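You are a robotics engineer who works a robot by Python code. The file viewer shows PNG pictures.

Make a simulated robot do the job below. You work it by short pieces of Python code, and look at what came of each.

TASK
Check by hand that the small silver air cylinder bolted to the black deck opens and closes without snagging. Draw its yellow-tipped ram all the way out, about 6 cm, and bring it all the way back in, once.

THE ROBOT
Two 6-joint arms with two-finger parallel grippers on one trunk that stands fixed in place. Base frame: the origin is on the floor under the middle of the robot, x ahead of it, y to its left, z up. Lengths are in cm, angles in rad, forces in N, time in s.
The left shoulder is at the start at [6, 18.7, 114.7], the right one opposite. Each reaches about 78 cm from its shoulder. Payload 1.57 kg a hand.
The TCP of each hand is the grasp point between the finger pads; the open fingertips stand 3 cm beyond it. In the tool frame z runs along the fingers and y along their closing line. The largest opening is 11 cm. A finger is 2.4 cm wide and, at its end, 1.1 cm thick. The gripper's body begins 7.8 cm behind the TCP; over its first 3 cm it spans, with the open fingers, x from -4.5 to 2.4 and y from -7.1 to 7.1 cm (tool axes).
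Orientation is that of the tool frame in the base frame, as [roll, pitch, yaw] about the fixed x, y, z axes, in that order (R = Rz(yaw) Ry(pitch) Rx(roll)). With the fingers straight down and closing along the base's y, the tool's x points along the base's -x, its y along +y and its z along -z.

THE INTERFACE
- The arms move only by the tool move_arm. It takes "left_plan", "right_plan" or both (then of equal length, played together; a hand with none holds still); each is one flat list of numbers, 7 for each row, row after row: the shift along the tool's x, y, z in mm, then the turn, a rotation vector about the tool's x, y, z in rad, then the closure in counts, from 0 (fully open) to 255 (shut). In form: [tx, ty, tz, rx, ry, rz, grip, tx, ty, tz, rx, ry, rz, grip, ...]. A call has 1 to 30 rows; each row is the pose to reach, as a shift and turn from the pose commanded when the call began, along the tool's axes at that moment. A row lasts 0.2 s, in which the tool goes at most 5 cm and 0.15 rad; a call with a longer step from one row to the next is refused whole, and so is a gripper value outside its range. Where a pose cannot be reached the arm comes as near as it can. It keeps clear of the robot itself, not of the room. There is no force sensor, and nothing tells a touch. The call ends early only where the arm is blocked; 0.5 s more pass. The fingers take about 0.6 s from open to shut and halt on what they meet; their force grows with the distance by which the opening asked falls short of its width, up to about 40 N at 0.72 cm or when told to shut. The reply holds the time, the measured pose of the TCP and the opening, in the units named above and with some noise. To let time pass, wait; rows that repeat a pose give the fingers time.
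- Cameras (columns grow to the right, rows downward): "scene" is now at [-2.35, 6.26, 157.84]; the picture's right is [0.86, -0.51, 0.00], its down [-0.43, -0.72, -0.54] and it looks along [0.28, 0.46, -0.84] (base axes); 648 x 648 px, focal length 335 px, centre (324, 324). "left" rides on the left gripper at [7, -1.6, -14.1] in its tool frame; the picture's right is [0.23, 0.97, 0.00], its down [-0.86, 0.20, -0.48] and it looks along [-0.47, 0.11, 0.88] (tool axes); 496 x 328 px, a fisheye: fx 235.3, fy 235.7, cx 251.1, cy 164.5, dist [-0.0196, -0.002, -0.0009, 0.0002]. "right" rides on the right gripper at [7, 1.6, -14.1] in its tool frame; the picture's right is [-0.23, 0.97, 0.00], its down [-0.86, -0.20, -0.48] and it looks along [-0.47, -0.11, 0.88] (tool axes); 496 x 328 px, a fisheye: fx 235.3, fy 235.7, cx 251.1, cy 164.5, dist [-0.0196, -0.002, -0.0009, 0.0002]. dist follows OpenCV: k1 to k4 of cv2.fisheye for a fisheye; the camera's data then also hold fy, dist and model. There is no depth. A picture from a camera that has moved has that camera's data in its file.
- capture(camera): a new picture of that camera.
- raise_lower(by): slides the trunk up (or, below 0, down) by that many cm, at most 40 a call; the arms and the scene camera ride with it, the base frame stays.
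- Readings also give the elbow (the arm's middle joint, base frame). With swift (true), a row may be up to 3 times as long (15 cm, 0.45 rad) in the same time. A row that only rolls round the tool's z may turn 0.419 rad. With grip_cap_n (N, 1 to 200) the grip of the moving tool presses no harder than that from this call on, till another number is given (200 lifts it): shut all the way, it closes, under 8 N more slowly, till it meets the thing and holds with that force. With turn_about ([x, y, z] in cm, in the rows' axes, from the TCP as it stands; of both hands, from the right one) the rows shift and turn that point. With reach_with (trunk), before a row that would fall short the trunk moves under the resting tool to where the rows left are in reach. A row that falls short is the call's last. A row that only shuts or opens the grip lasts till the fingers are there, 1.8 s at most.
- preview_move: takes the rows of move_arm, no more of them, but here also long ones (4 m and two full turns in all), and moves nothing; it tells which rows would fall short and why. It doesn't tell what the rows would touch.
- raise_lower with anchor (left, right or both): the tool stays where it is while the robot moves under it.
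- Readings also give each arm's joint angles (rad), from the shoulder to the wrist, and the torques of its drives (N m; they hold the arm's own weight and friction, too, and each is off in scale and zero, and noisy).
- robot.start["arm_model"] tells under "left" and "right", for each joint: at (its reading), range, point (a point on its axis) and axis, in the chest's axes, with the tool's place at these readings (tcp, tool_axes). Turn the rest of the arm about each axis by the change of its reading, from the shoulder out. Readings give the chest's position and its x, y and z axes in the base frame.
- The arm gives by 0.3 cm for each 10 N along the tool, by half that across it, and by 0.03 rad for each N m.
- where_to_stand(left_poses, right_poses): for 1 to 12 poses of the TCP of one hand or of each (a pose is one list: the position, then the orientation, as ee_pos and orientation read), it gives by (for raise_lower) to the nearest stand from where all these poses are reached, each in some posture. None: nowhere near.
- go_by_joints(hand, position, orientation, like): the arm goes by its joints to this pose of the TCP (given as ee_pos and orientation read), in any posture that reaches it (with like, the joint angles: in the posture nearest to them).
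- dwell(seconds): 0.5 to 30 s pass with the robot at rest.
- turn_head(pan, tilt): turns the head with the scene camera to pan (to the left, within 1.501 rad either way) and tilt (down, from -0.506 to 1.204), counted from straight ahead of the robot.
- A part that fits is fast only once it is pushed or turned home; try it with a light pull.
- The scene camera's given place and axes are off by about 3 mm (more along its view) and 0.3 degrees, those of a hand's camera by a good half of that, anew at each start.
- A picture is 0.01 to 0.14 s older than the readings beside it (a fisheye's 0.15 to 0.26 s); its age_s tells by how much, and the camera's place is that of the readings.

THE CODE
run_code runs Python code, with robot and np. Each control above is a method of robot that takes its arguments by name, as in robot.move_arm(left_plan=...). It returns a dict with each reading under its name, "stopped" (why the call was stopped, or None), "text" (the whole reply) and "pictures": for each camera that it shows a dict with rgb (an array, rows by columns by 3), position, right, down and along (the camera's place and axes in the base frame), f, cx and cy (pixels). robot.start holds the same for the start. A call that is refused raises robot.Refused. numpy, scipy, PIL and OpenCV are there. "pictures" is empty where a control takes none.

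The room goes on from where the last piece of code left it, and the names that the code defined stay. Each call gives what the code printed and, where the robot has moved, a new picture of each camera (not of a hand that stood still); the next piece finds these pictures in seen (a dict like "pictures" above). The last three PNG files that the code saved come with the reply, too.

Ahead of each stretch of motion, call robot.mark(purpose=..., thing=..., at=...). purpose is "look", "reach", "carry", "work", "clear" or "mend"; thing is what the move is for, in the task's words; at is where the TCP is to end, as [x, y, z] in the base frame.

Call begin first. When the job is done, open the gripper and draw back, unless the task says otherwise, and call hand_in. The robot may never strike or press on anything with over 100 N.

Request:
begin()

```text
The code runs in /workdir/runs/start0.
t: 0.0
left_ee_pos: [17.18, 52.19, 105.45]
left_orientation: [-3.139, -0.001, 3.141]
left_opening: 11.0
left_joint angles: [1.25, 0.319, 0.0, 1.824, 0.0, 0.998, -1.25]
left_joint torques: [-0.47, -10.49, 0.6, -2.8, -0.03, 0.17, 0.09]
left_elbow: [10.01, 30.24, 140.81]
right_ee_pos: [43.79, 5.71, 102.12]
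right_orientation: [-3.14, 0.0, -3.141]
right_opening: 10.99
right_joint angles: [-0.572, 0.688, 0.0, 1.337, 0.0, 1.117, 0.572]
right_joint torques: [-0.38, -15.97, 1.0, -4.9, 0.04, 0.18, 0.1]
right_elbow: [23.44, -7.36, 134.66]
trunk travel left (down, up): [-67.5, 31.5]
chest position: [0.08, 0.13, 114.62]
chest axes: [[1.0, 0.0, -0.0006], [0.0, 1.0, -0.0016], [0.0006, 0.0016, 1.0]]
head pan, tilt: [1.037, 0.998]
at 0 s; pictures: scene, right, left
```

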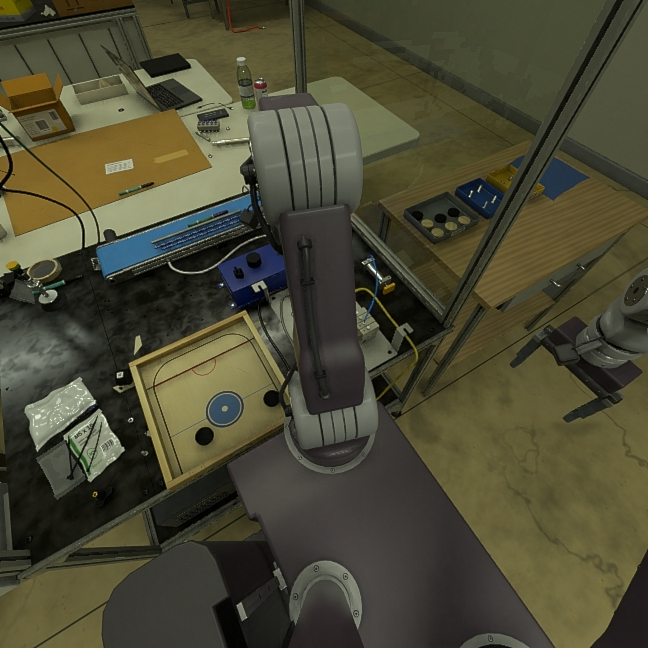

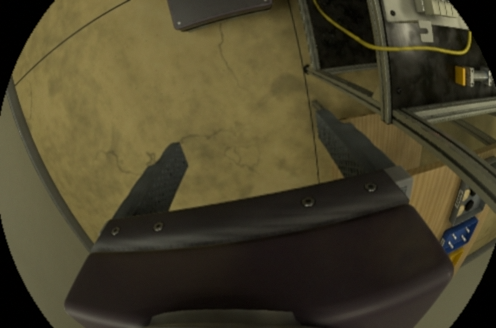

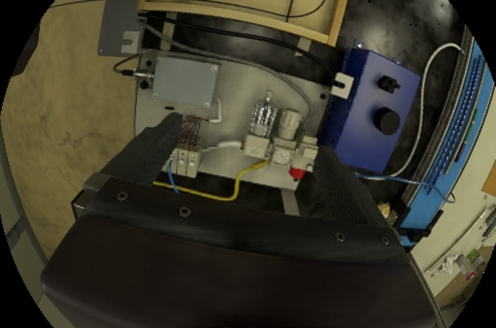

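```python
from PIL import Image
import cv2, json
s=robot.start
print(s.keys())
for k,v in s['pictures'].items():
    print(k,{a:b for a,b in v.items() if a!='rgb'})
print(s['arm_model'])
def crop(p,box,sc,name):
    im=Image.fromarray(p['rgb']).crop(box)
    im=im.resize((int(im.width*sc),int(im.height*sc)),Image.LANCZOS); im.save(name)
crop(s['pictures']['scene'],(320,200,480,400),6,'a.png')
crop(s['pictures']['right'],(336,0,496,160),6,'b.png')
crop(s['pictures']['left'],(0,0,496,328),2.5,'c.png')
```

```text
dict_keys(['stopped', 'text', 't', 'left_ee_pos', 'left_orientation', 'left_opening', 'left_joint angles', 'left_joint torques', 'left_elbow', 'right_ee_pos', 'right_orientation', 'right_opening', 'right_joint angles', 'right_joint torques', 'right_elbow', 'trunk travel left (down, up)', 'chest position', 'chest axes', 'head pan, tilt', 'pictures', 'arm_model'])
scene {'position': array([ -2.35,   6.26, 157.84]), 'right': array([ 8.608e-01, -5.090e-01,  3.000e-04]), 'down': array([-0.4282, -0.7244, -0.5402]), 'along': array([ 0.2752,  0.4649, -0.8415]), 'f': 334.8, 'cx': 324.0, 'cy': 324.0, 'age_s': 0.04}
right {'position': array([ 36.71,   7.34, 116.46]), 'right': array([ 0.2269,  0.9739, -0.0025]), 'down': array([ 0.8565, -0.1983,  0.4765]), 'along': array([ 0.4636, -0.1103, -0.8792]), 'f': 235.3, 'cx': 251.1, 'cy': 164.5, 'fy': 235.7, 'dist': array([-0.0196, -0.002 , -0.0009,  0.0002]), 'model': 'fisheye', 'age_s': 0.203}
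left {'position': array([ 10.27,  50.65, 119.63]), 'right': array([-2.274e-01,  9.738e-01,  6.000e-04]), 'down': array([0.8558, 0.1995, 0.4772]), 'along': array([ 0.4646,  0.109 , -0.8788]), 'f': 235.3, 'cx': 251.1, 'cy': 164.5, 'fy': 235.7, 'dist': array([-0.0196, -0.002 , -0.0009,  0.0002]), 'model': 'fisheye', 'age_s': 0.213}
{'left': {'at': [1.24913, 0.31905, 0.0, 1.82335, -0.00035, 0.9985, -1.24896], 'range': [[-2.25147, 2.25147], [-0.31416, 2.70526], [0.0, 0.0], [0.03491, 2.56563], [-2.86234, 2.86234], [-0.95993, 2.00713], [-3.00197, 3.00197]], 'point': [[5.94, 18.57, -9.93], [5.93, 18.55, 0.07], [6.77, 21.09, 8.21], [9.75, 30.02, 26.17], [12.46, 38.15, 24.64], [17.01, 51.8, 15.42], [17.01, 51.82, 8.42]], 'axis': [[-0.0006, -0.0016, 1.0], [-0.9487, 0.3161, -0.0001], [0.0, 0.0, 0.0], [-0.9487, 0.3161, -0.0001], [-0.2662, -0.7988, 0.5396], [-0.9487, 0.3163, 0.0002], [-0.0005, -0.0023, 1.0]], 'slides': [False, False, False, False, False, False, False], 'tcp': [17.02, 51.86, -8.88], 'tool_axes': [[-1.0, -0.0001, -0.0005], [-0.0001, 1.0, 0.0023], [0.0005, 0.0023, -1.0]]}, 'right': {'at': [-0.57194, 0.68731, 0.0, 1.33622, 0.00052, 1.11788, 0.57177], 'range': [[-2.25147, 2.25147], [-0.31416, 2.70526], [0.0, 0.0], [0.03491, 2.56563], [-2.86234, 2.86234], [-0.95993, 2.00713], [-3.00197, 3.00197]], 'point': [[5.94, -18.91, -9.99], [5.93, -18.92, 0.01], [10.5, -15.99, 6.64], [23.33, -7.75, 20.0], [30.64, -3.04, 19.5], [43.57, 5.29, 12.04], [43.57, 5.3, 5.04]], 'axis': [[0.0006, 0.0016, -1.0], [-0.5412, 0.8409, 0.001], [0.0, 0.0, 0.0], [-0.5412, 0.8409, 0.001], [0.7565, 0.4874, -0.4362], [-0.541, 0.841, 0.0015], [0.0006, 0.0022, -1.0]], 'slides': [False, False, False, False, False, False, False], 'tcp': [43.58, 5.34, -12.26], 'tool_axes': [[-1.0, 0.0001, -0.0006], [0.0001, 1.0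, 0.0022], [0.0006, 0.0022, -1.0]]}}
at 0 s; pictures: a.png, b.png, c.png
```

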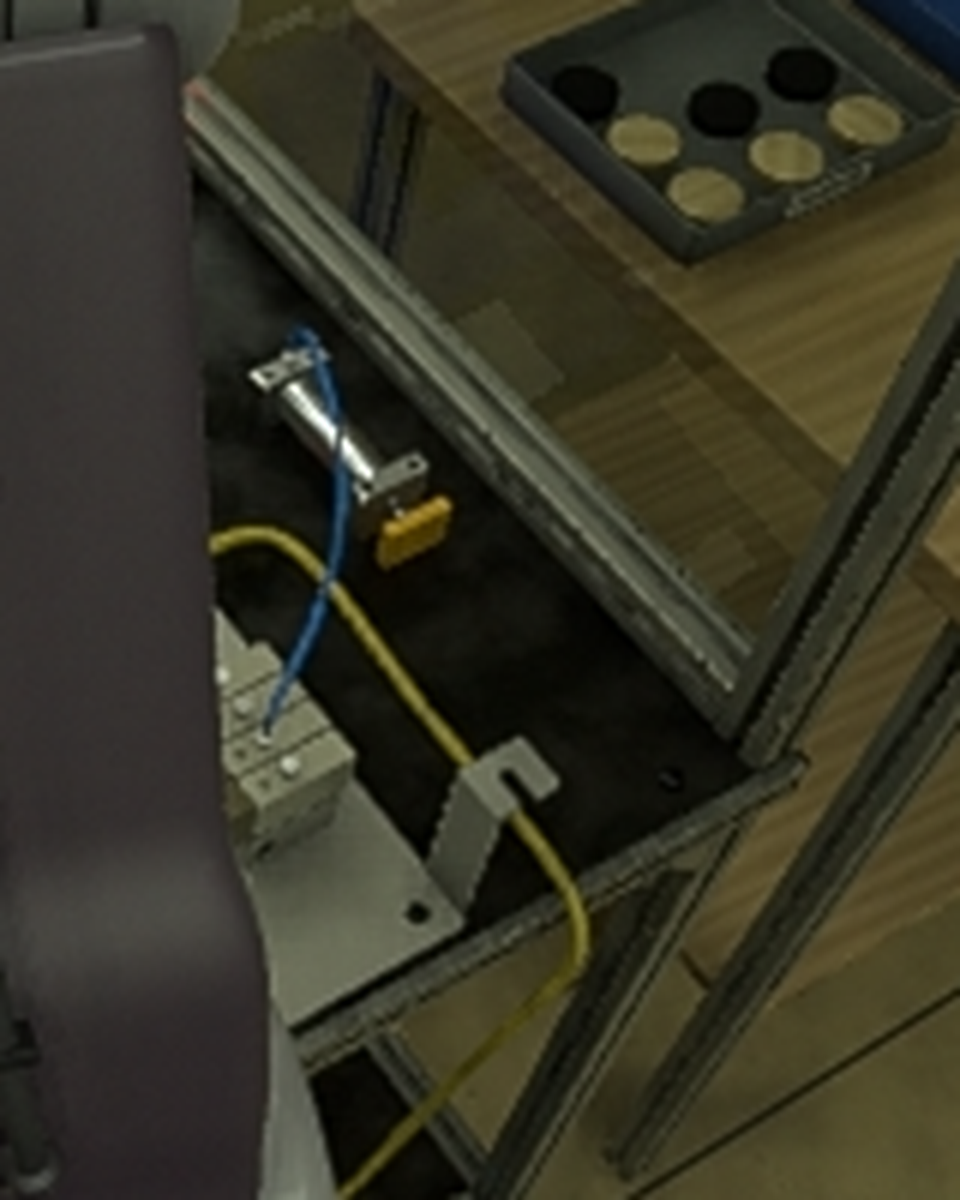

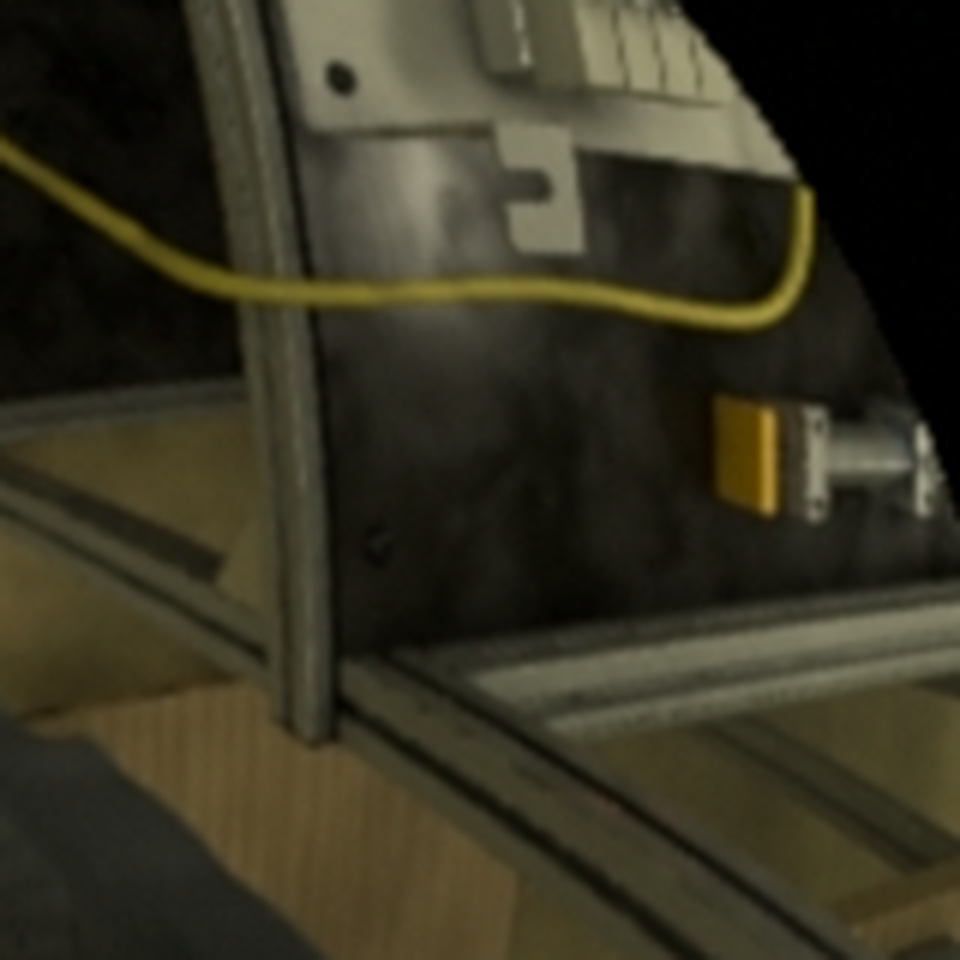

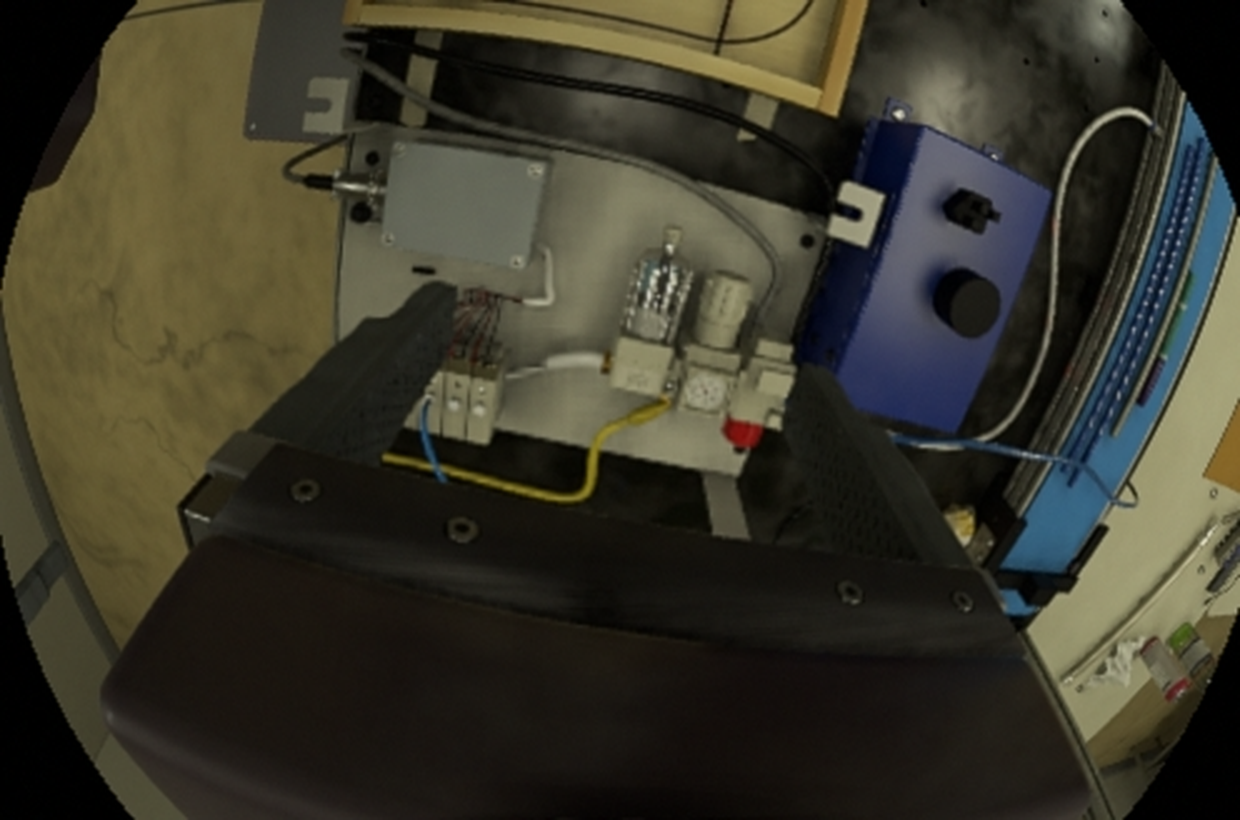

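```python
def ray(p,u,v):
    if p.get('model')=='fisheye':
        K=np.array([[p['f'],0,p['cx']],[0,p['fy'],p['cy']],[0,0,1.]])
        x=(u-p['cx'])/p['f']; y=(v-p['cy'])/p['fy']; td=np.hypot(x,y); th=td
        k=p['dist']
        for i in range(20):
            th=td/(1+k[0]*th**2+k[1]*th**4+k[2]*th**6+k[3]*th**8)
        d=np.array([np.sin(th)*x/max(td,1e-9),np.sin(th)*y/max(td,1e-9),np.cos(th)])
    else:
        d=np.array([(u-p['cx'])/p['f'],(v-p['cy'])/p['f'],1.])
    w=d[0]*np.array(p['right'])+d[1]*np.array(p['down'])+d[2]*np.array(p['along'])
    return np.array(p['position']),w/np.linalg.norm(w)
def proj(p,X):
    d=np.array(X,float)-p['position']; c=np.array([d@p['right'],d@p['down'],d@p['along']])
    if p.get('model')=='fisheye':
        r=np.hypot(c[0],c[1]); th=np.arctan2(r,c[2]); k=p['dist']
        td=th*(1+k[0]*th**2+k[1]*th**4+k[2]*th**6+k[3]*th**8)
        return np.array([p['cx']+p['f']*td*c[0]/r,p['cy']+p['fy']*td*c[1]/r])
    return np.array([p['cx']+p['f']*c[0]/c[2],p['cy']+p['f']*c[1]/c[2]])
def tri(*rs):
    A=np.zeros((3,3));b=np.zeros(3)
    for o,d in rs:
        M=np.eye(3)-np.outer(d,d);A+=M;b+=M@o
    X=np.linalg.solve(A,b)
    return X.round(2),[round(float(np.linalg.norm(np.cross(X-o,d))),2) for o,d in rs]
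def onz(p,u,v,z):
    o,d=ray(p,u,v); return (o+d*(z-o[2])/d[2]).round(2)
S=s['pictures']['scene'];Rr=s['pictures']['right'];L=s['pictures']['left']
sc=lambda x,y:ray(S,320+x/6-.5,200+y/6-.5)
rr=lambda x,y:ray(Rr,336+x/6-.5,y/6-.5)
ll=lambda x,y:ray(L,x/2.5-.5,y/2.5-.5)
print('plate top -x',tri(sc(383,530),rr(768,405)))
print('plate top +x',tri(sc(447,498),rr(768,515)))
print('plate bot -x',tri(sc(383,570),rr(716,400)))
print('plate bot +x',tri(sc(447,535),rr(720,490)))
print('front blk +x',tri(sc(413,463),rr(817,505)))
print('front blk -x',tri(sc(365,488),rr(817,422)))
print('rear blk -x',tri(sc(265,377),rr(922,435)))
print('deck bolt',tri(sc(668,778),rr(378,545)))
print('plate bolt',tri(sc(417,912),rr(341,77)))
print('bracket corner',tri(sc(560,783),rr(520,250)),tri(sc(525,738),rr(583,252)))
print('rail end',tri(sc(803,767),rr(320,738)))
crop(S,(350,245,410,305),16,'a.png')
crop(Rr,(440,50,496,106),16,'b.png')
crop(S,(0,0,648,648),2,'c.png')
```

```text
plate top -x (array([43.44, 50.09, 81.48]), [0.42, 0.42])
plate top +x (array([47.43, 50.24, 81.31]), [0.41, 0.41])
plate bot -x (array([43.62, 49.61, 78.94]), [0.29, 0.29])
plate bot +x (array([46.94, 49.18, 79.71]), [0.52, 0.52])
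front blk +x (array([46.89, 52.48, 82.09]), [0.35, 0.35])
front blk -x (array([43.83, 52.28, 82.23]), [0.36, 0.36])
rear blk -x (array([44.33, 61.45, 81.45]), [0.25, 0.25])
deck bolt (array([47.99, 33.13, 78.5 ]), [0.42, 0.42])
plate bolt (array([33.29, 32.93, 79.71]), [0.4, 0.4])
bracket corner (array([38.14, 32.05, 87.91]), [0.29, 0.29]) (array([38.19, 34.45, 87.92]), [0.38, 0.38])
rail end (array([54.11, 30.62, 78.26]), [0.25, 0.25])
at 0 s; pictures: a.png, b.png, c.png
```

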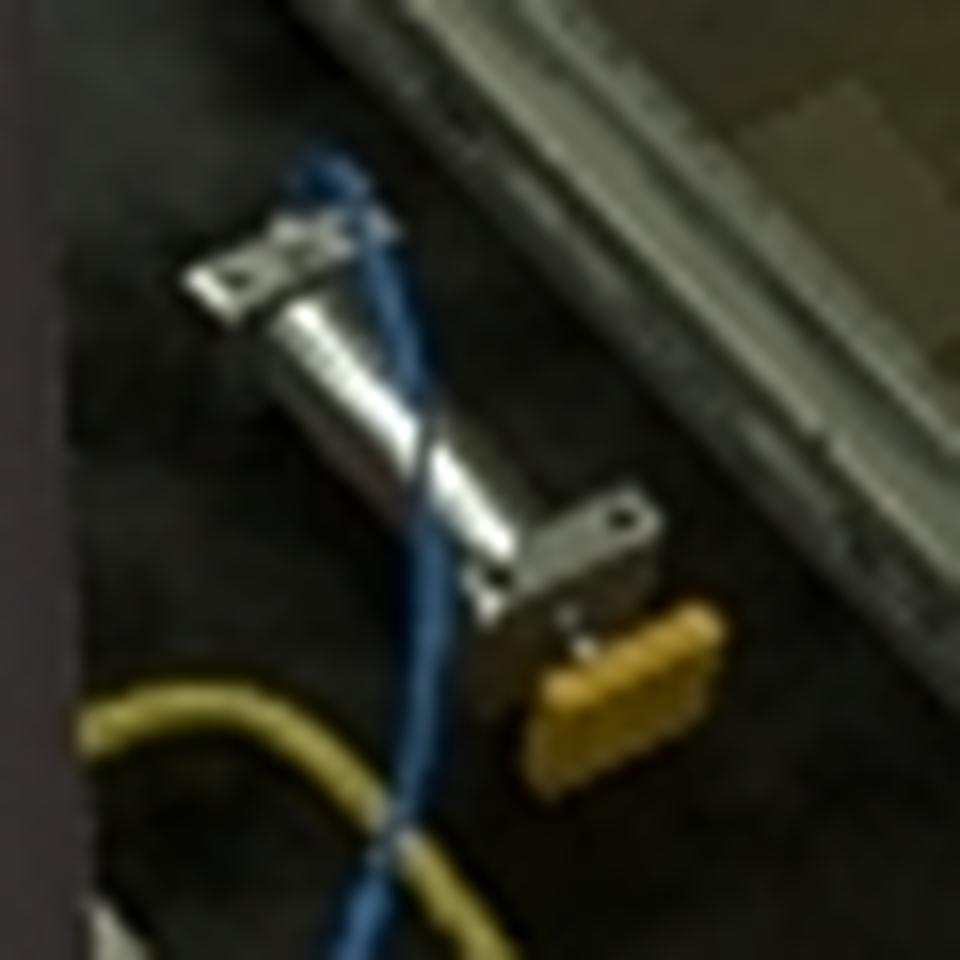

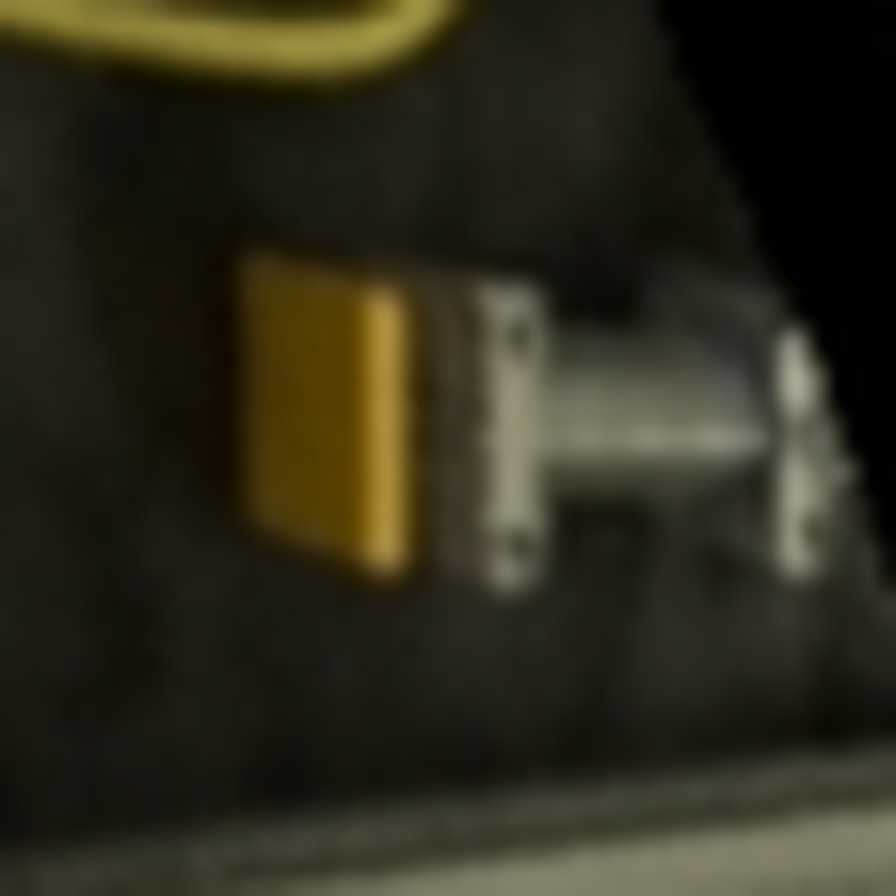

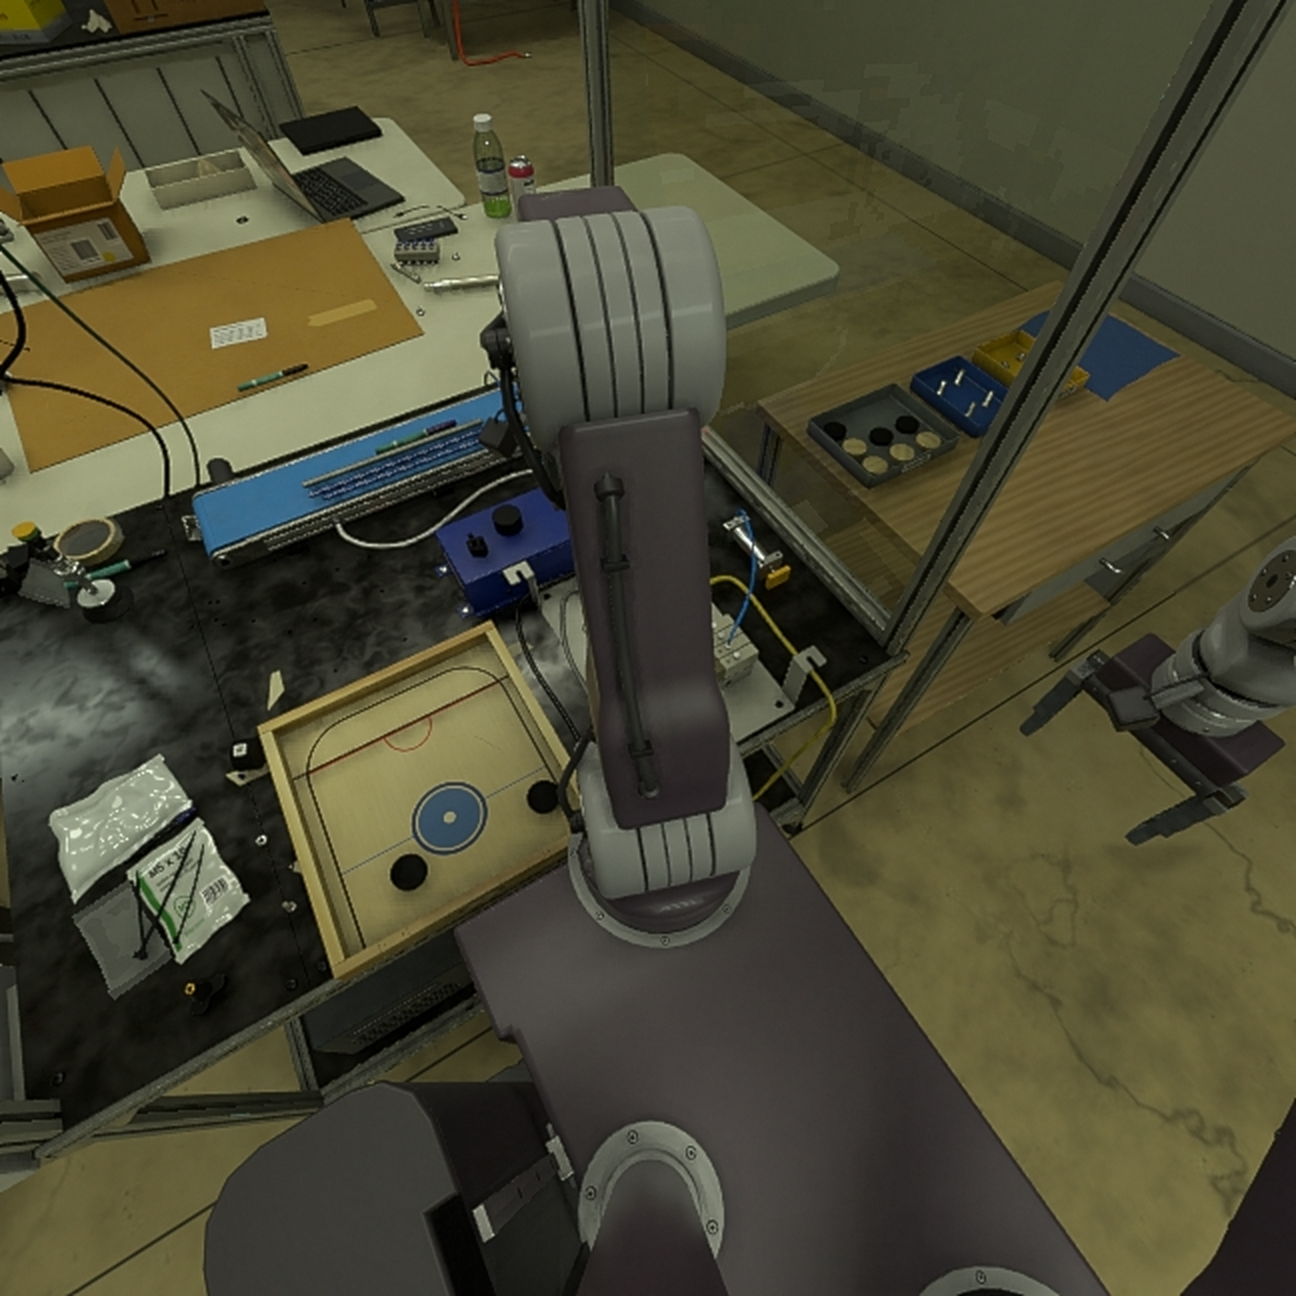

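```python
def avg(cam,n=6):
    ps=[robot.capture(camera=cam)['pictures'][cam] for i in range(n)]
    p=dict(ps[-1]); p['rgb']=np.mean([q['rgb'].astype(float) for q in ps],0).round().astype(np.uint8)
    for k in ['position','right','down','along']: p[k]=np.mean([q[k] for q in ps],0)
    return p
def crop(p,box,sc,name,g=0.7,pts=None):
    a=(255*(p['rgb']/255.)**g).astype(np.uint8)
    im=Image.fromarray(a).crop(box)
    im=im.resize((int(im.width*sc),int(im.height*sc)),Image.BICUBIC)
    if pts is not None:
        a=np.array(im)
        for X in pts:
            q=(proj(p,X)+.5-np.array(box[:2]))*sc
            cv2.circle(a,(int(q[0]),int(q[1])),3,(255,0,0),-1)
        im=Image.fromarray(a)
    im.save(name)
S=avg('scene');Rr=avg('right');L=avg('left')
crop(S,(330,200,490,360),7,'a.png')
crop(Rr,(296,0,496,240),5,'b.png')
crop(S,(498,290,648,440),7,'c.png')
```

```text
at 0 s; pictures: a.png, b.png, c.png
```

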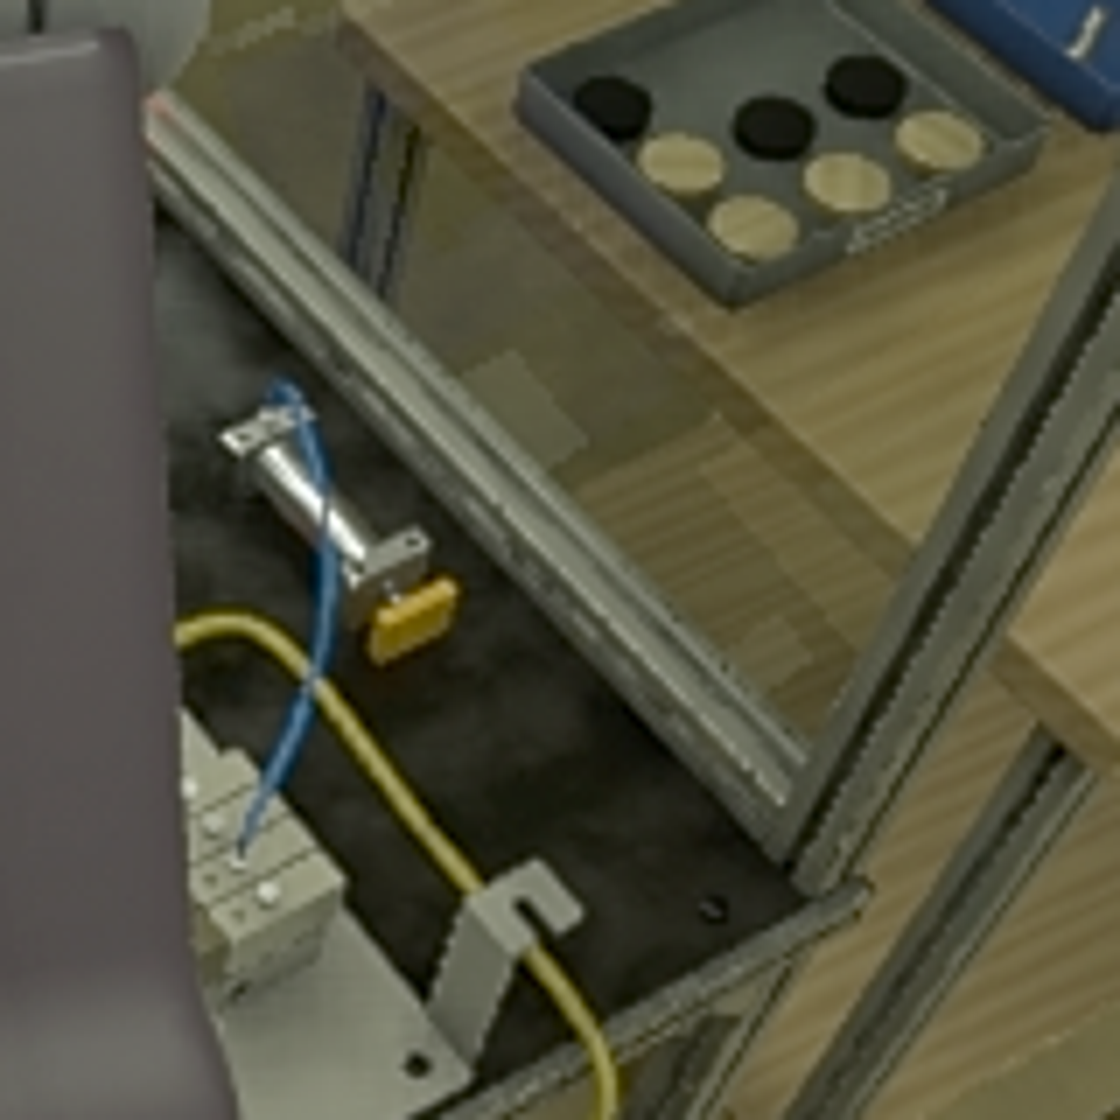

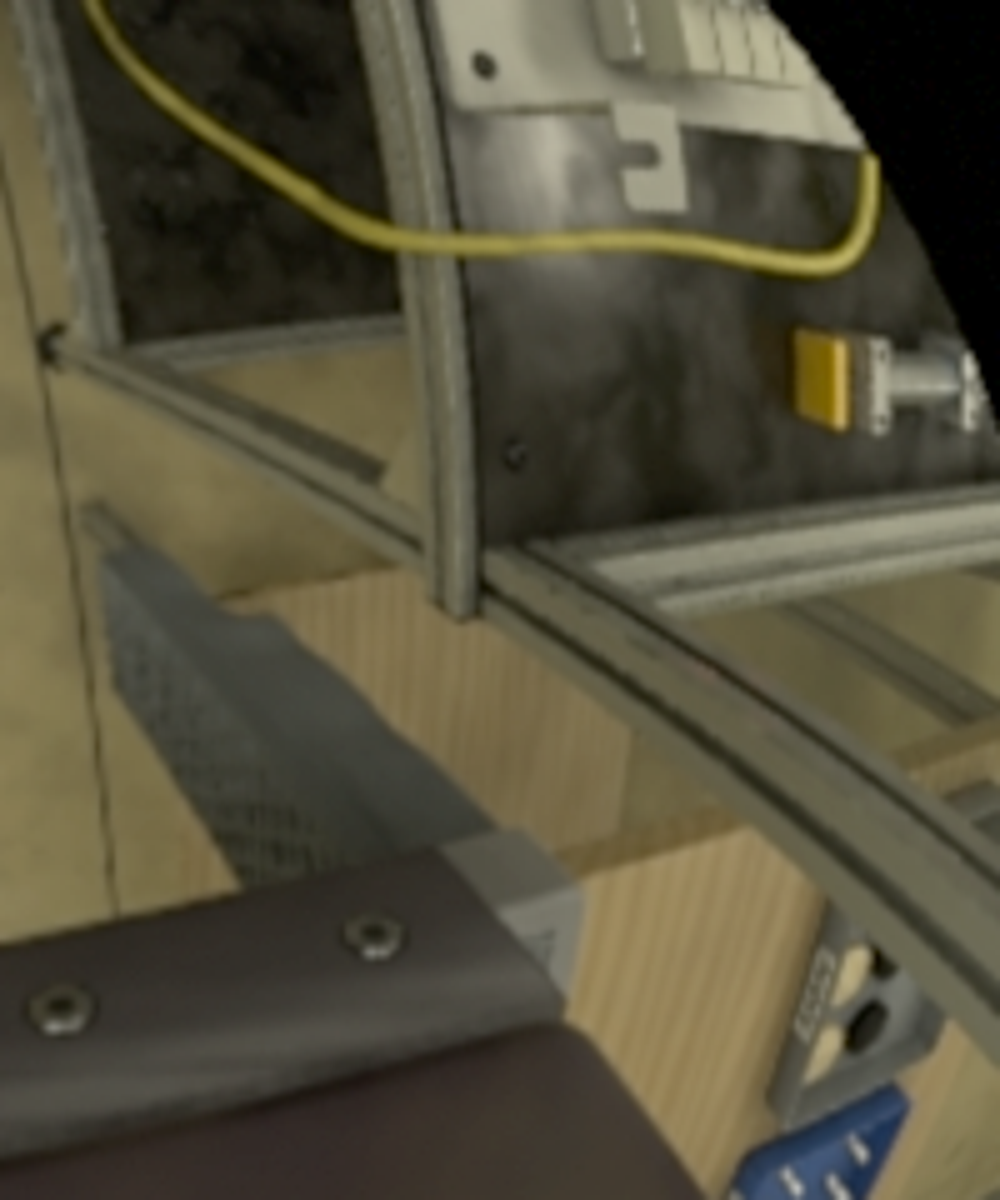

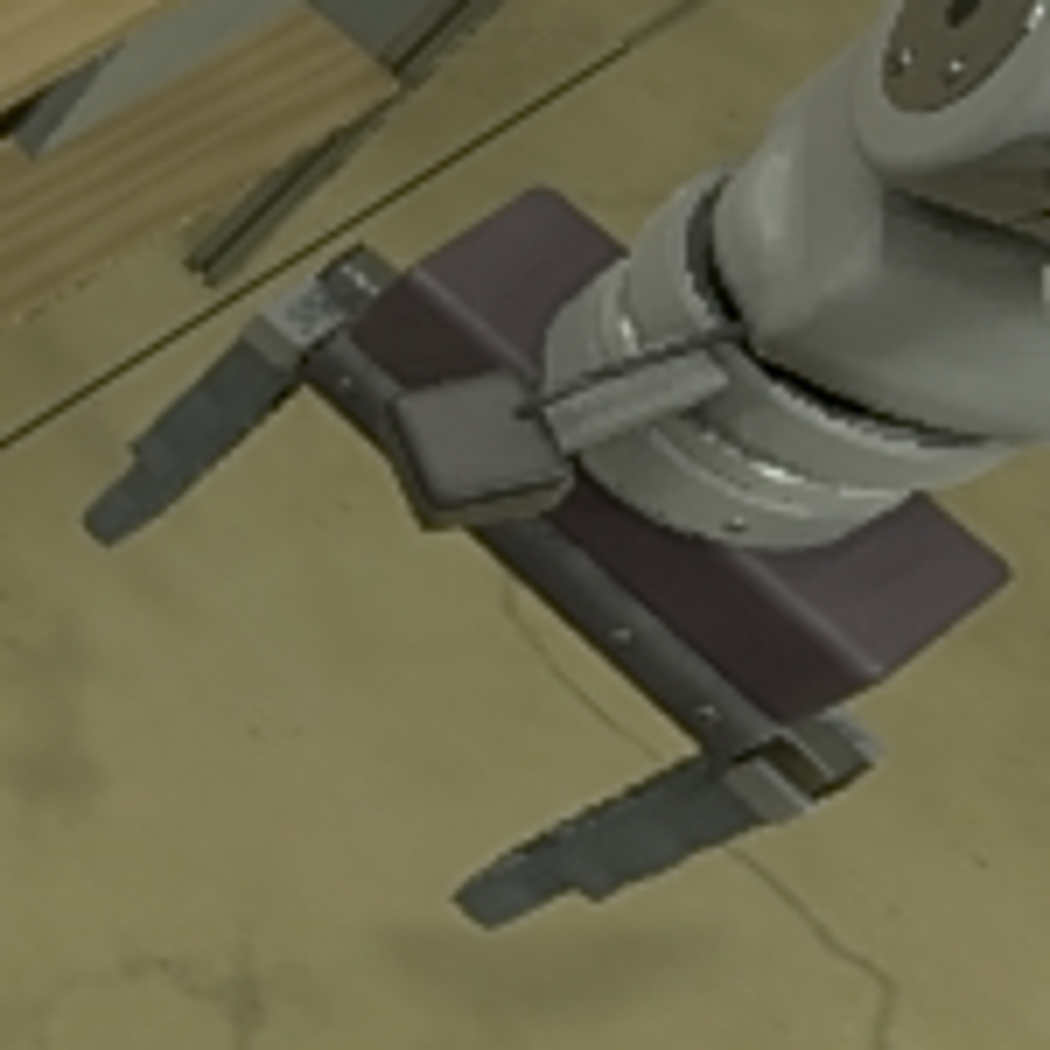

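```python
sc=lambda x,y:ray(S,330+x/7-.5,200+y/7-.5)
rr=lambda x,y:ray(Rr,296+x/5-.5,y/5-.5)
sh=lambda x,y:ray(S,498+x/7-.5,290+y/7-.5)
def onpl(r,ax,val):
    o,d=r; return (o+d*(val-o[ax])/d[ax]).round(2)
print('post foot inner near',tri(sc(797,880),rr(484,552)))
print('post foot outer near',tri(sc(835,890),rr(484,605)))
print('rail top inner/post',tri(sc(785,805),rr(585,562)))
print('rail top outer/post',tri(sc(810,765),rr(675,617)))
for z in [78.5,79,81,81.5,82]:
    print(z,'base line',[onpl(sc(*q),2,z) for q in [(765,850),(500,575),(160,195)]],[onpl(rr(*q),2,z) for q in [(540,540),(990,485)]])
    print(z,'top in',[onpl(sc(*q),2,z) for q in [(780,808),(500,522),(155,140)]],[onpl(rr(*q),2,z) for q in [(585,562),(990,505)]])
    print(z,'top out',[onpl(sc(*q),2,z) for q in [(808,760),(500,455),(180,105)]],[onpl(rr(*q),2,z) for q in [(680,618),(990,560)]])
# gripper body corners; x faces at tool x=2.4 (base 41.4) and -4.5 (48.3)
for q in [(415,270),(880,675)]: print('near top',onpl(sh(*q),0,41.4))
for q in [(545,187),(1012,570)]: print('far top',onpl(sh(*q),0,48.3))
for q in [(95,535),(480,915)]: print('tip',onpl(sh(*q),2,99.1))
```

```text
post foot inner near (array([52.37, 32.51, 77.34]), [0.72, 0.72])
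post foot outer near (array([54.1 , 31.92, 77.23]), [0.04, 0.04])
rail top inner/post (array([51.44, 34.15, 81.85]), [0.44, 0.44])
rail top outer/post (array([50.95, 33.8 , 86.8 ]), [0.48, 0.48])
78.5 base line [array([52.12, 34.44, 78.5 ]), array([51.75, 51.37, 78.5 ]), array([52.24, 79.28, 78.5 ])] [array([51.23, 33.88, 78.5 ]), array([51.37, 68.77, 78.5 ])]
78.5 top in [array([54.02, 35.7 , 78.5 ]), array([53.63, 53.81, 78.5 ]), array([54.24, 82.78, 78.5 ])] [array([52.43, 36.28, 78.5 ]), array([52.5 , 68.96, 78.5 ])]
78.5 top out [array([56.64, 36.95, 78.5 ]), array([56.09, 57.  , 78.5 ]), array([56.79, 84.36, 78.5 ])] [array([55.65, 42.1 , 78.5 ]), array([55.67, 69.64, 78.5 ])]
79 base line [array([51.78, 34.26, 79.  ]), array([51.41, 51.09, 79.  ]), array([51.9 , 78.82, 79.  ])] [array([51.04, 33.53, 79.  ]), array([51.18, 67.96, 79.  ])]
79 top in [array([53.67, 35.51, 79.  ]), array([53.28, 53.51, 79.  ]), array([53.88, 82.3 , 79.  ])] [array([52.23, 35.9 , 79.  ]), array([52.29, 68.15, 79.  ])]
79 top out [array([56.27, 36.76, 79.  ]), array([55.72, 56.68, 79.  ]), array([56.41, 83.86, 79.  ])] [array([55.4 , 41.64, 79.  ]), array([55.42, 68.82, 79.  ])]
81 base line [array([50.4 , 33.55, 81.  ]), array([50.05, 49.95, 81.  ]), array([50.52, 76.97, 81.  ])] [array([50.27, 32.13, 81.  ]), array([50.41, 64.72, 81.  ])]
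81 top in [array([52.25, 34.77, 81.  ]), array([51.87, 52.31, 81.  ]), array([52.46, 80.37, 81.  ])] [array([51.4 , 34.37, 81.  ]), array([51.46, 64.9 , 81.  ])]
81 top out [array([54.78, 35.98, 81.  ]), array([54.25, 55.4 , 81.  ]), array([54.92, 81.89, 81.  ])] [array([54.4 , 39.81, 81.  ]), array([54.42, 65.53, 81.  ])]
81.5 base line [array([50.06, 33.37, 81.5 ]), array([49.71, 49.67, 81.5 ]), array([50.18, 76.51, 81.5 ])] [array([50.08, 31.78, 81.5 ]), array([50.21, 63.92, 81.5 ])]
81.5 top in [array([51.89, 34.59, 81.5 ]), array([51.51, 52.01, 81.5 ]), array([52.1 , 79.89, 81.5 ])] [array([51.19, 33.99, 81.5 ]), array([51.25, 64.09, 81.5 ])]
81.5 top out [array([54.41, 35.79, 81.5 ]), array([53.88, 55.08, 81.5 ]), array([54.55, 81.4 , 81.5 ])] [array([54.15, 39.35, 81.5 ]), array([54.17, 64.71, 81.5 ])]
82 base line [array([49.72, 33.19, 82.  ]), array([49.36, 49.38, 82.  ]), array([49.83, 76.05, 82.  ])] [array([49.89, 31.44, 82.  ]), array([50.02, 63.11, 82.  ])]
82 top in [array([51.54, 34.4 , 82.  ]), array([51.16, 51.71, 82.  ]), array([51.74, 79.41, 82.  ])] [array([50.98, 33.61, 82.  ]), array([51.04, 63.28, 82.  ])]
82 top out [array([54.04, 35.6 , 82.  ]), array([53.51, 54.76, 82.  ]), array([54.18, 80.91, 82.  ])] [array([53.9, 38.9, 82. ]), array([53.92, 63.89, 82.  ])]
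near top [ 41.4   11.41 115.13]
near top [ 41.4    0.64 115.18]
far top [ 48.3   11.68 112.78]
far top [ 48.3    0.37 112.88]
tip [43.05 12.06 99.1 ]
tip [43.3 -0.3 99.1]
at 0 s; pictures: none, as the robot has not moved
```

```python
print('hose start',tri(sc(238,860),ll(427,400)))
A=tri(sc(238,860),ll(427,400))[0]; B=onpl(sc(280,410),2,82.5); print(A,B)
n=np.cross(B-A,[0,0,1]);n/=np.linalg.norm(n)
for q in [(250,825),(280,770),(305,710),(322,650),(328,570),(325,490),(312,440),(295,395),(282,383)]:
    o,d=sc(*q); X=o+d*((A-o)@n)/(d@n); print(q,X.round(1),(proj(L,X)+.5)*2.5,(proj(Rr,X)))
from scipy.spatial.transform import Rotation as Ro
def Rtool(tilt=0,lean=0,yaw=0):
    R0=np.array([[0,-1,0],[-1,0,0],[0,0,-1.]]).T  # cols: x=-y, y=-x, z=-z
    return Ro.from_euler('z',yaw).as_matrix()@Ro.from_euler('y',-lean).as_matrix()@Ro.from_euler('x',tilt).as_matrix()@R0
for t in [0,.17,.3]:
    e=list(Ro.from_matrix(Rtool(t)).as_euler('xyz'))
    print(t,e,robot.where_to_stand(left_poses=[[45.3,50,82]+e,[45.3,43.5,82]+e,[42,46,98]+e])['text'])
crop(L,(120,110,300,230),6,'a.png')
crop(L,(330,150,470,260),7,'b.png')
```

```text
hose start (array([30.24, 41.35, 85.81]), [0.06, 0.06])
[30.24 41.35 85.81] [46.49 61.44 82.5 ]
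(250, 825) [28.8 39.5 91.5] [372.15692221 415.70525604] [460.50837622 -13.16273642]
(280, 770) [ 24.1  33.8 105.1] [140.05611956 451.63351086] [497.93579368 -66.57690209]
(305, 710) [ 21.9  31.  112.6] [-29.38853884 493.46407857] [ 524.71210289 -102.94759772]
(322, 650) [ 21.2  30.2 116.3] [-104.38458858  533.23382621] [ 543.10805382 -114.75563807]
(328, 570) [ 22.8  32.1 116.1] [-62.95395133 589.24660535] [560.4621229  -86.94636846]
(325, 490) [ 26.1  36.2 113.1] [ 83.79171662 644.29346671] [566.075915   -37.56923756]
(312, 440) [ 31.3  42.6 106.2] [326.91129599 651.12551219] [548.130245    15.83432136]
(295, 395) [40.  53.4 93.9] [566.56564147 622.08516028] [516.07897148  65.34221541]
(282, 383) [48.  63.3 81.8] [669.26506074 594.59667256] [493.62006189  88.06112265]
0 [np.float64(3.141592653589793), np.float64(0.0), np.float64(-1.5707963267948966)] by: 0.0
0.17 [np.float64(3.141592653589793), np.float64(0.16999999999999993), np.float64(-1.5707963267948966)] by: 0.0
0.3 [np.float64(3.141592653589793), np.float64(0.30000000000000004), np.float64(-1.5707963267948966)] by: 0.0
at 0 s; pictures: scene, a.png, b.png
```

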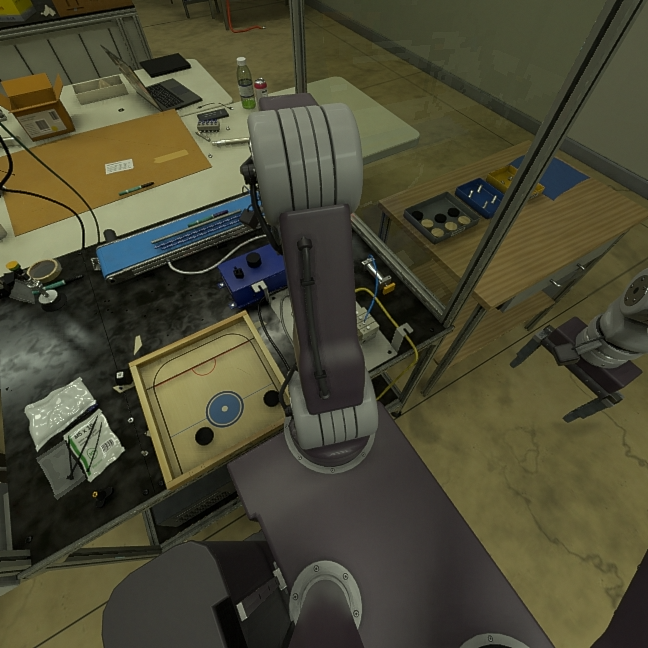

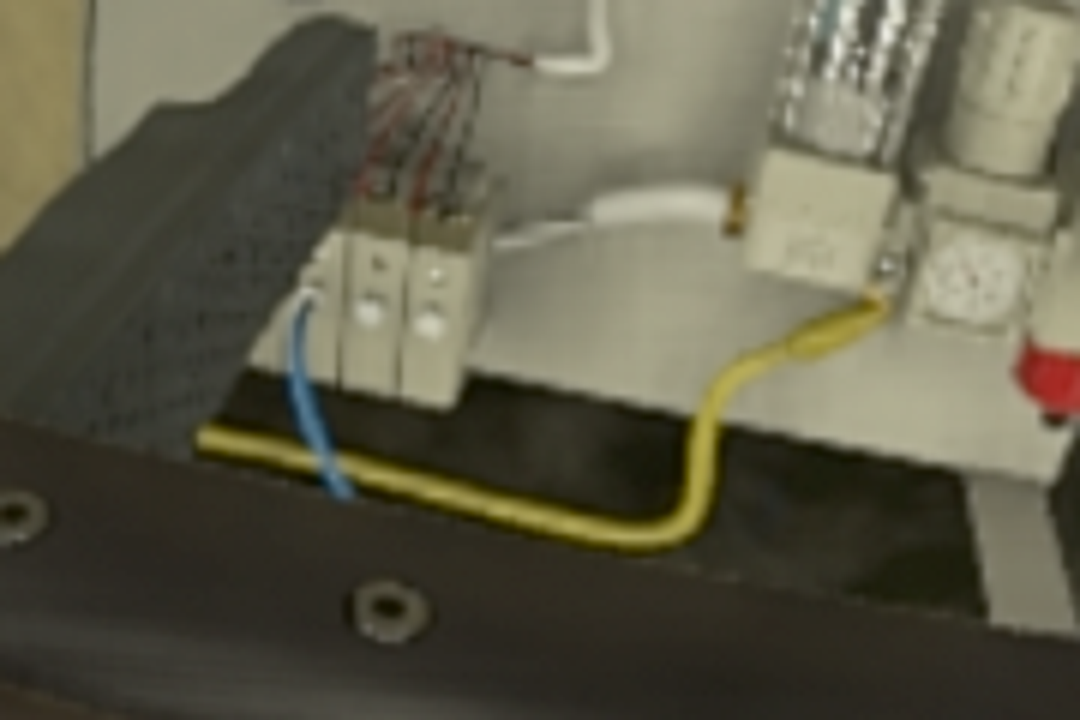

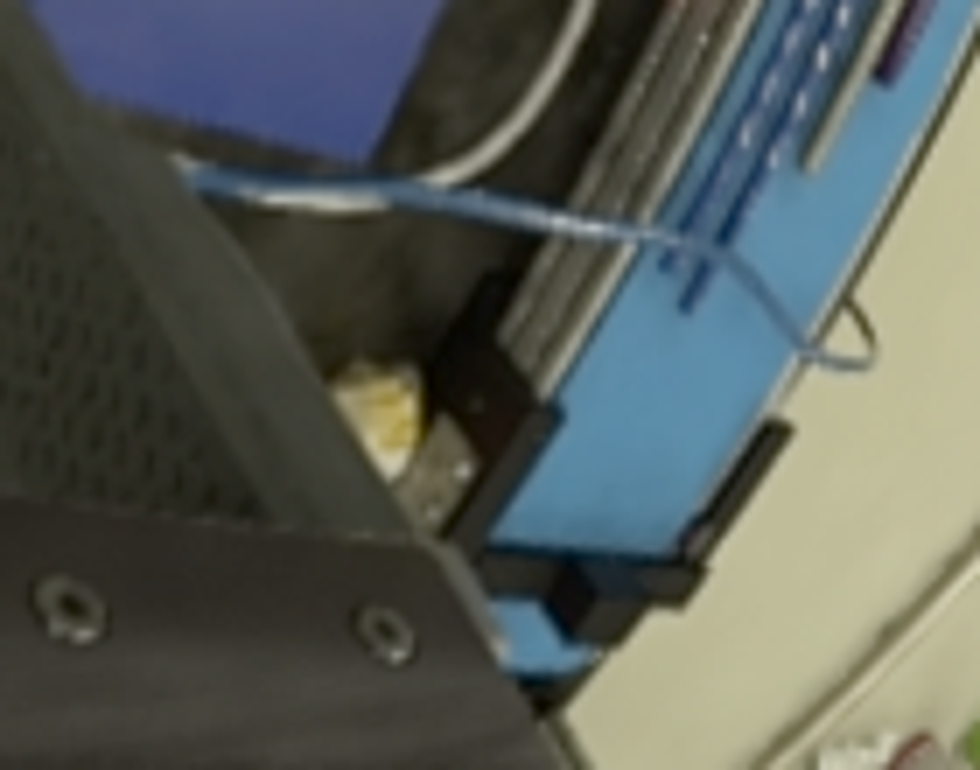

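```python
l2=lambda x,y:ray(L,120+x/6-.5,110+y/6-.5)
hs=np.array([(238,860),(250,825),(280,770),(305,710),(322,650),(328,570),(325,490),(312,440),(295,395),(282,383)],float)
tt=np.linspace(0,len(hs)-1,200); H=np.c_[np.interp(tt,range(len(hs)),hs[:,0]),np.interp(tt,range(len(hs)),hs[:,1])]
for q in [(305,297),(296,345),(303,400),(320,450),(343,495)]:
    res=[tri(sc(*h),l2(*q)) for h in H]
    i=int(np.argmin([r[1][0] for r in res])); print(q,H[i].round(),res[i])
# where would the hose be for several heights, and would the right camera see it?
for q in hs[3:]:
    print(q,[(z,list(onpl(sc(*q),2,z)[:2].round(1)),list(proj(Rr,onpl(sc(*q),2,z)).round())) for z in (86,90,94)])
```

```text
(305, 297) [239. 858.] (array([30.21, 41.36, 85.84]), [0.01, 0.01])
(296, 345) [251. 823.] (array([30.78, 41.63, 87.44]), [0.02, 0.02])
(303, 400) [272. 785.] (array([31.92, 42.16, 88.3 ]), [0.01, 0.01])
(320, 450) [289. 749.] (array([33.07, 42.87, 88.85]), [0.02, 0.02])
(343, 495) [302. 716.] (array([34.2 , 43.68, 89.13]), [0.01, 0.01])
[305. 710.] [(86, [np.float64(36.1), np.float64(45.6)], [np.float64(466.0), np.float64(34.0)]), (90, [np.float64(34.0), np.float64(43.4)], [np.float64(473.0), np.float64(22.0)]), (94, [np.float64(31.8), np.float64(41.2)], [np.float64(482.0), np.float64(8.0)])]
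[322. 650.] [(86, [np.float64(38.4), np.float64(47.6)], [np.float64(473.0), np.float64(47.0)]), (90, [np.float64(36.1), np.float64(45.3)], [np.float64(480.0), np.float64(36.0)]), (94, [np.float64(33.8), np.float64(43.0)], [np.float64(489.0), np.float64(23.0)])]
[328. 570.] [(86, [np.float64(40.9), np.float64(50.8)], [np.float64(481.0), np.float64(61.0)]), (90, [np.float64(38.5), np.float64(48.3)], [np.float64(489.0), np.float64(51.0)]), (94, [np.float64(36.1), np.float64(45.8)], [np.float64(499.0), np.float64(39.0)])]
[325. 490.] [(86, [np.float64(43.3), np.float64(54.3)], [np.float64(490.0), np.float64(73.0)]), (90, [np.float64(40.7), np.float64(51.6)], [np.float64(498.0), np.float64(64.0)]), (94, [np.float64(38.2), np.float64(49.0)], [np.float64(507.0), np.float64(54.0)])]
[312. 440.] [(86, [np.float64(44.4), np.float64(56.8)], [np.float64(495.0), np.float64(78.0)]), (90, [np.float64(41.8), np.float64(54.0)], [np.float64(503.0), np.float64(70.0)]), (94, [np.float64(39.2), np.float64(51.2)], [np.float64(512.0), np.float64(60.0)])]
[295. 395.] [(86, [np.float64(45.2), np.float64(59.3)], [np.float64(499.0), np.float64(82.0)]), (90, [np.float64(42.6), np.float64(56.3)], [np.float64(507.0), np.float64(74.0)]), (94, [np.float64(40.0), np.float64(53.4)], [np.float64(516.0), np.float64(65.0)])]
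[282. 383.] [(86, [np.float64(45.2), np.float64(60.1)], [np.float64(501.0), np.float64(81.0)]), (90, [np.float64(42.5), np.float64(57.1)], [np.float64(509.0), np.float64(74.0)]), (94, [np.float64(39.9), np.float64(54.1)], [np.float64(518.0), np.float64(65.0)])]
at 0 s; pictures: none, as the robot has not moved
```

```python
from scipy.spatial.transform import Slerp
def Rtool(tilt=0,lean=0,yaw=0):
    R0=np.array([[0,1,0],[1,0,0],[0,0,-1.]]).T  # cols: x=+y, y=+x, z=-z
    return Ro.from_euler('z',yaw).as_matrix()@Ro.from_euler('y',-lean).as_matrix()@Ro.from_euler('x',tilt).as_matrix()@R0
Rg=Rtool(np.radians(20),np.radians(4.5)); print(Rg.round(3))
cmdP=np.array(s['left_ee_pos']); cmdR=Ro.from_euler('xyz',s['left_orientation']).as_matrix()
def rows(poses):
    out=[]
    for P,R,g in poses:
        out+=list(cmdR.T@(np.array(P)-cmdP)*10)+list(Ro.from_matrix(cmdR.T@R).as_rotvec())+[float(g)]
    return [float(x) for x in out]
def go(poses,**k):
    global cmdP,cmdR
    r=robot.move_arm(left_plan=rows(poses),**k)
    cmdP=np.array(poses[-1][0],float);cmdR=poses[-1][1]
    print(r['text']); return r
ss=lambda t:3*t*t-2*t**3
tip=np.array([45.3,50,79.8]); G=tip-3*Rg[:,2]; P1=G-13*Rg[:,2]; print(G,P1)
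C=np.array([P1[0]-3,P1[1]+0.5,104.])
sl=Slerp([0,1],Ro.from_matrix([cmdR,Rg]))
N=18; path=[]
for i in range(1,N+1):
    u=ss(i/N)
    path.append(((1-u)**2*cmdP+2*u*(1-u)*C+u*u*P1, sl(u).as_matrix(), round(100*u)))
for p in path: print(p[0].round(1),(p[0]+3*p[1][:,2]).round(1),p[2])
print(robot.preview_move(left_plan=rows(path))['text'])
print(robot.preview_move(left_plan=rows([path[8],path[-1],(G,Rg,100),(G+[0,-6.5,0],Rg,100)]))['text'])
```

```text
[[-0.027  0.997  0.074]
 [ 0.94   0.     0.342]
 [ 0.341  0.078 -0.937]]
[45.0788177  48.97393957 82.61038759] [44.12036107 44.52767771 94.78873379]
[ 17.6  52.1 105.4] [ 17.6  52.1 102.4] 1
[ 18.8  51.7 105.3] [ 18.8  51.7 102.3] 3
[ 20.6  51.2 105.2] [ 20.6  51.2 102.2] 7
[ 22.9  50.5 105. ] [ 22.8  50.6 102. ] 13
[ 25.5  49.7 104.6] [ 25.4  49.9 101.6] 19
[ 28.2  48.9 104.2] [ 28.1  49.2 101.2] 26
[ 30.9  48.1 103.6] [ 30.8  48.5 100.6] 34
[ 33.5  47.4 102.9] [33.4 47.8 99.9] 42
[ 35.9  46.7 102.1] [35.8 47.3 99.1] 50
[ 38.   46.1 101.1] [37.9 46.8 98.2] 58
[ 39.7  45.6 100.1] [39.7 46.4 97.2] 66
[41.2 45.2 99. ] [41.2 46.1 96.2] 74
[42.2 45.  98. ] [42.3 45.8 95.1] 81
[43.  44.8 97. ] [43.1 45.7 94.1] 87
[43.6 44.6 96.1] [43.7 45.6 93.3] 93
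[43.9 44.6 95.4] [44.1 45.6 92.6] 97
[44.1 44.5 95. ] [44.3 45.6 92.1] 99
[44.1 44.5 94.8] [44.3 45.6 92. ] 100
every row is in reach
every row is in reach
at 0 s; pictures: scene
```

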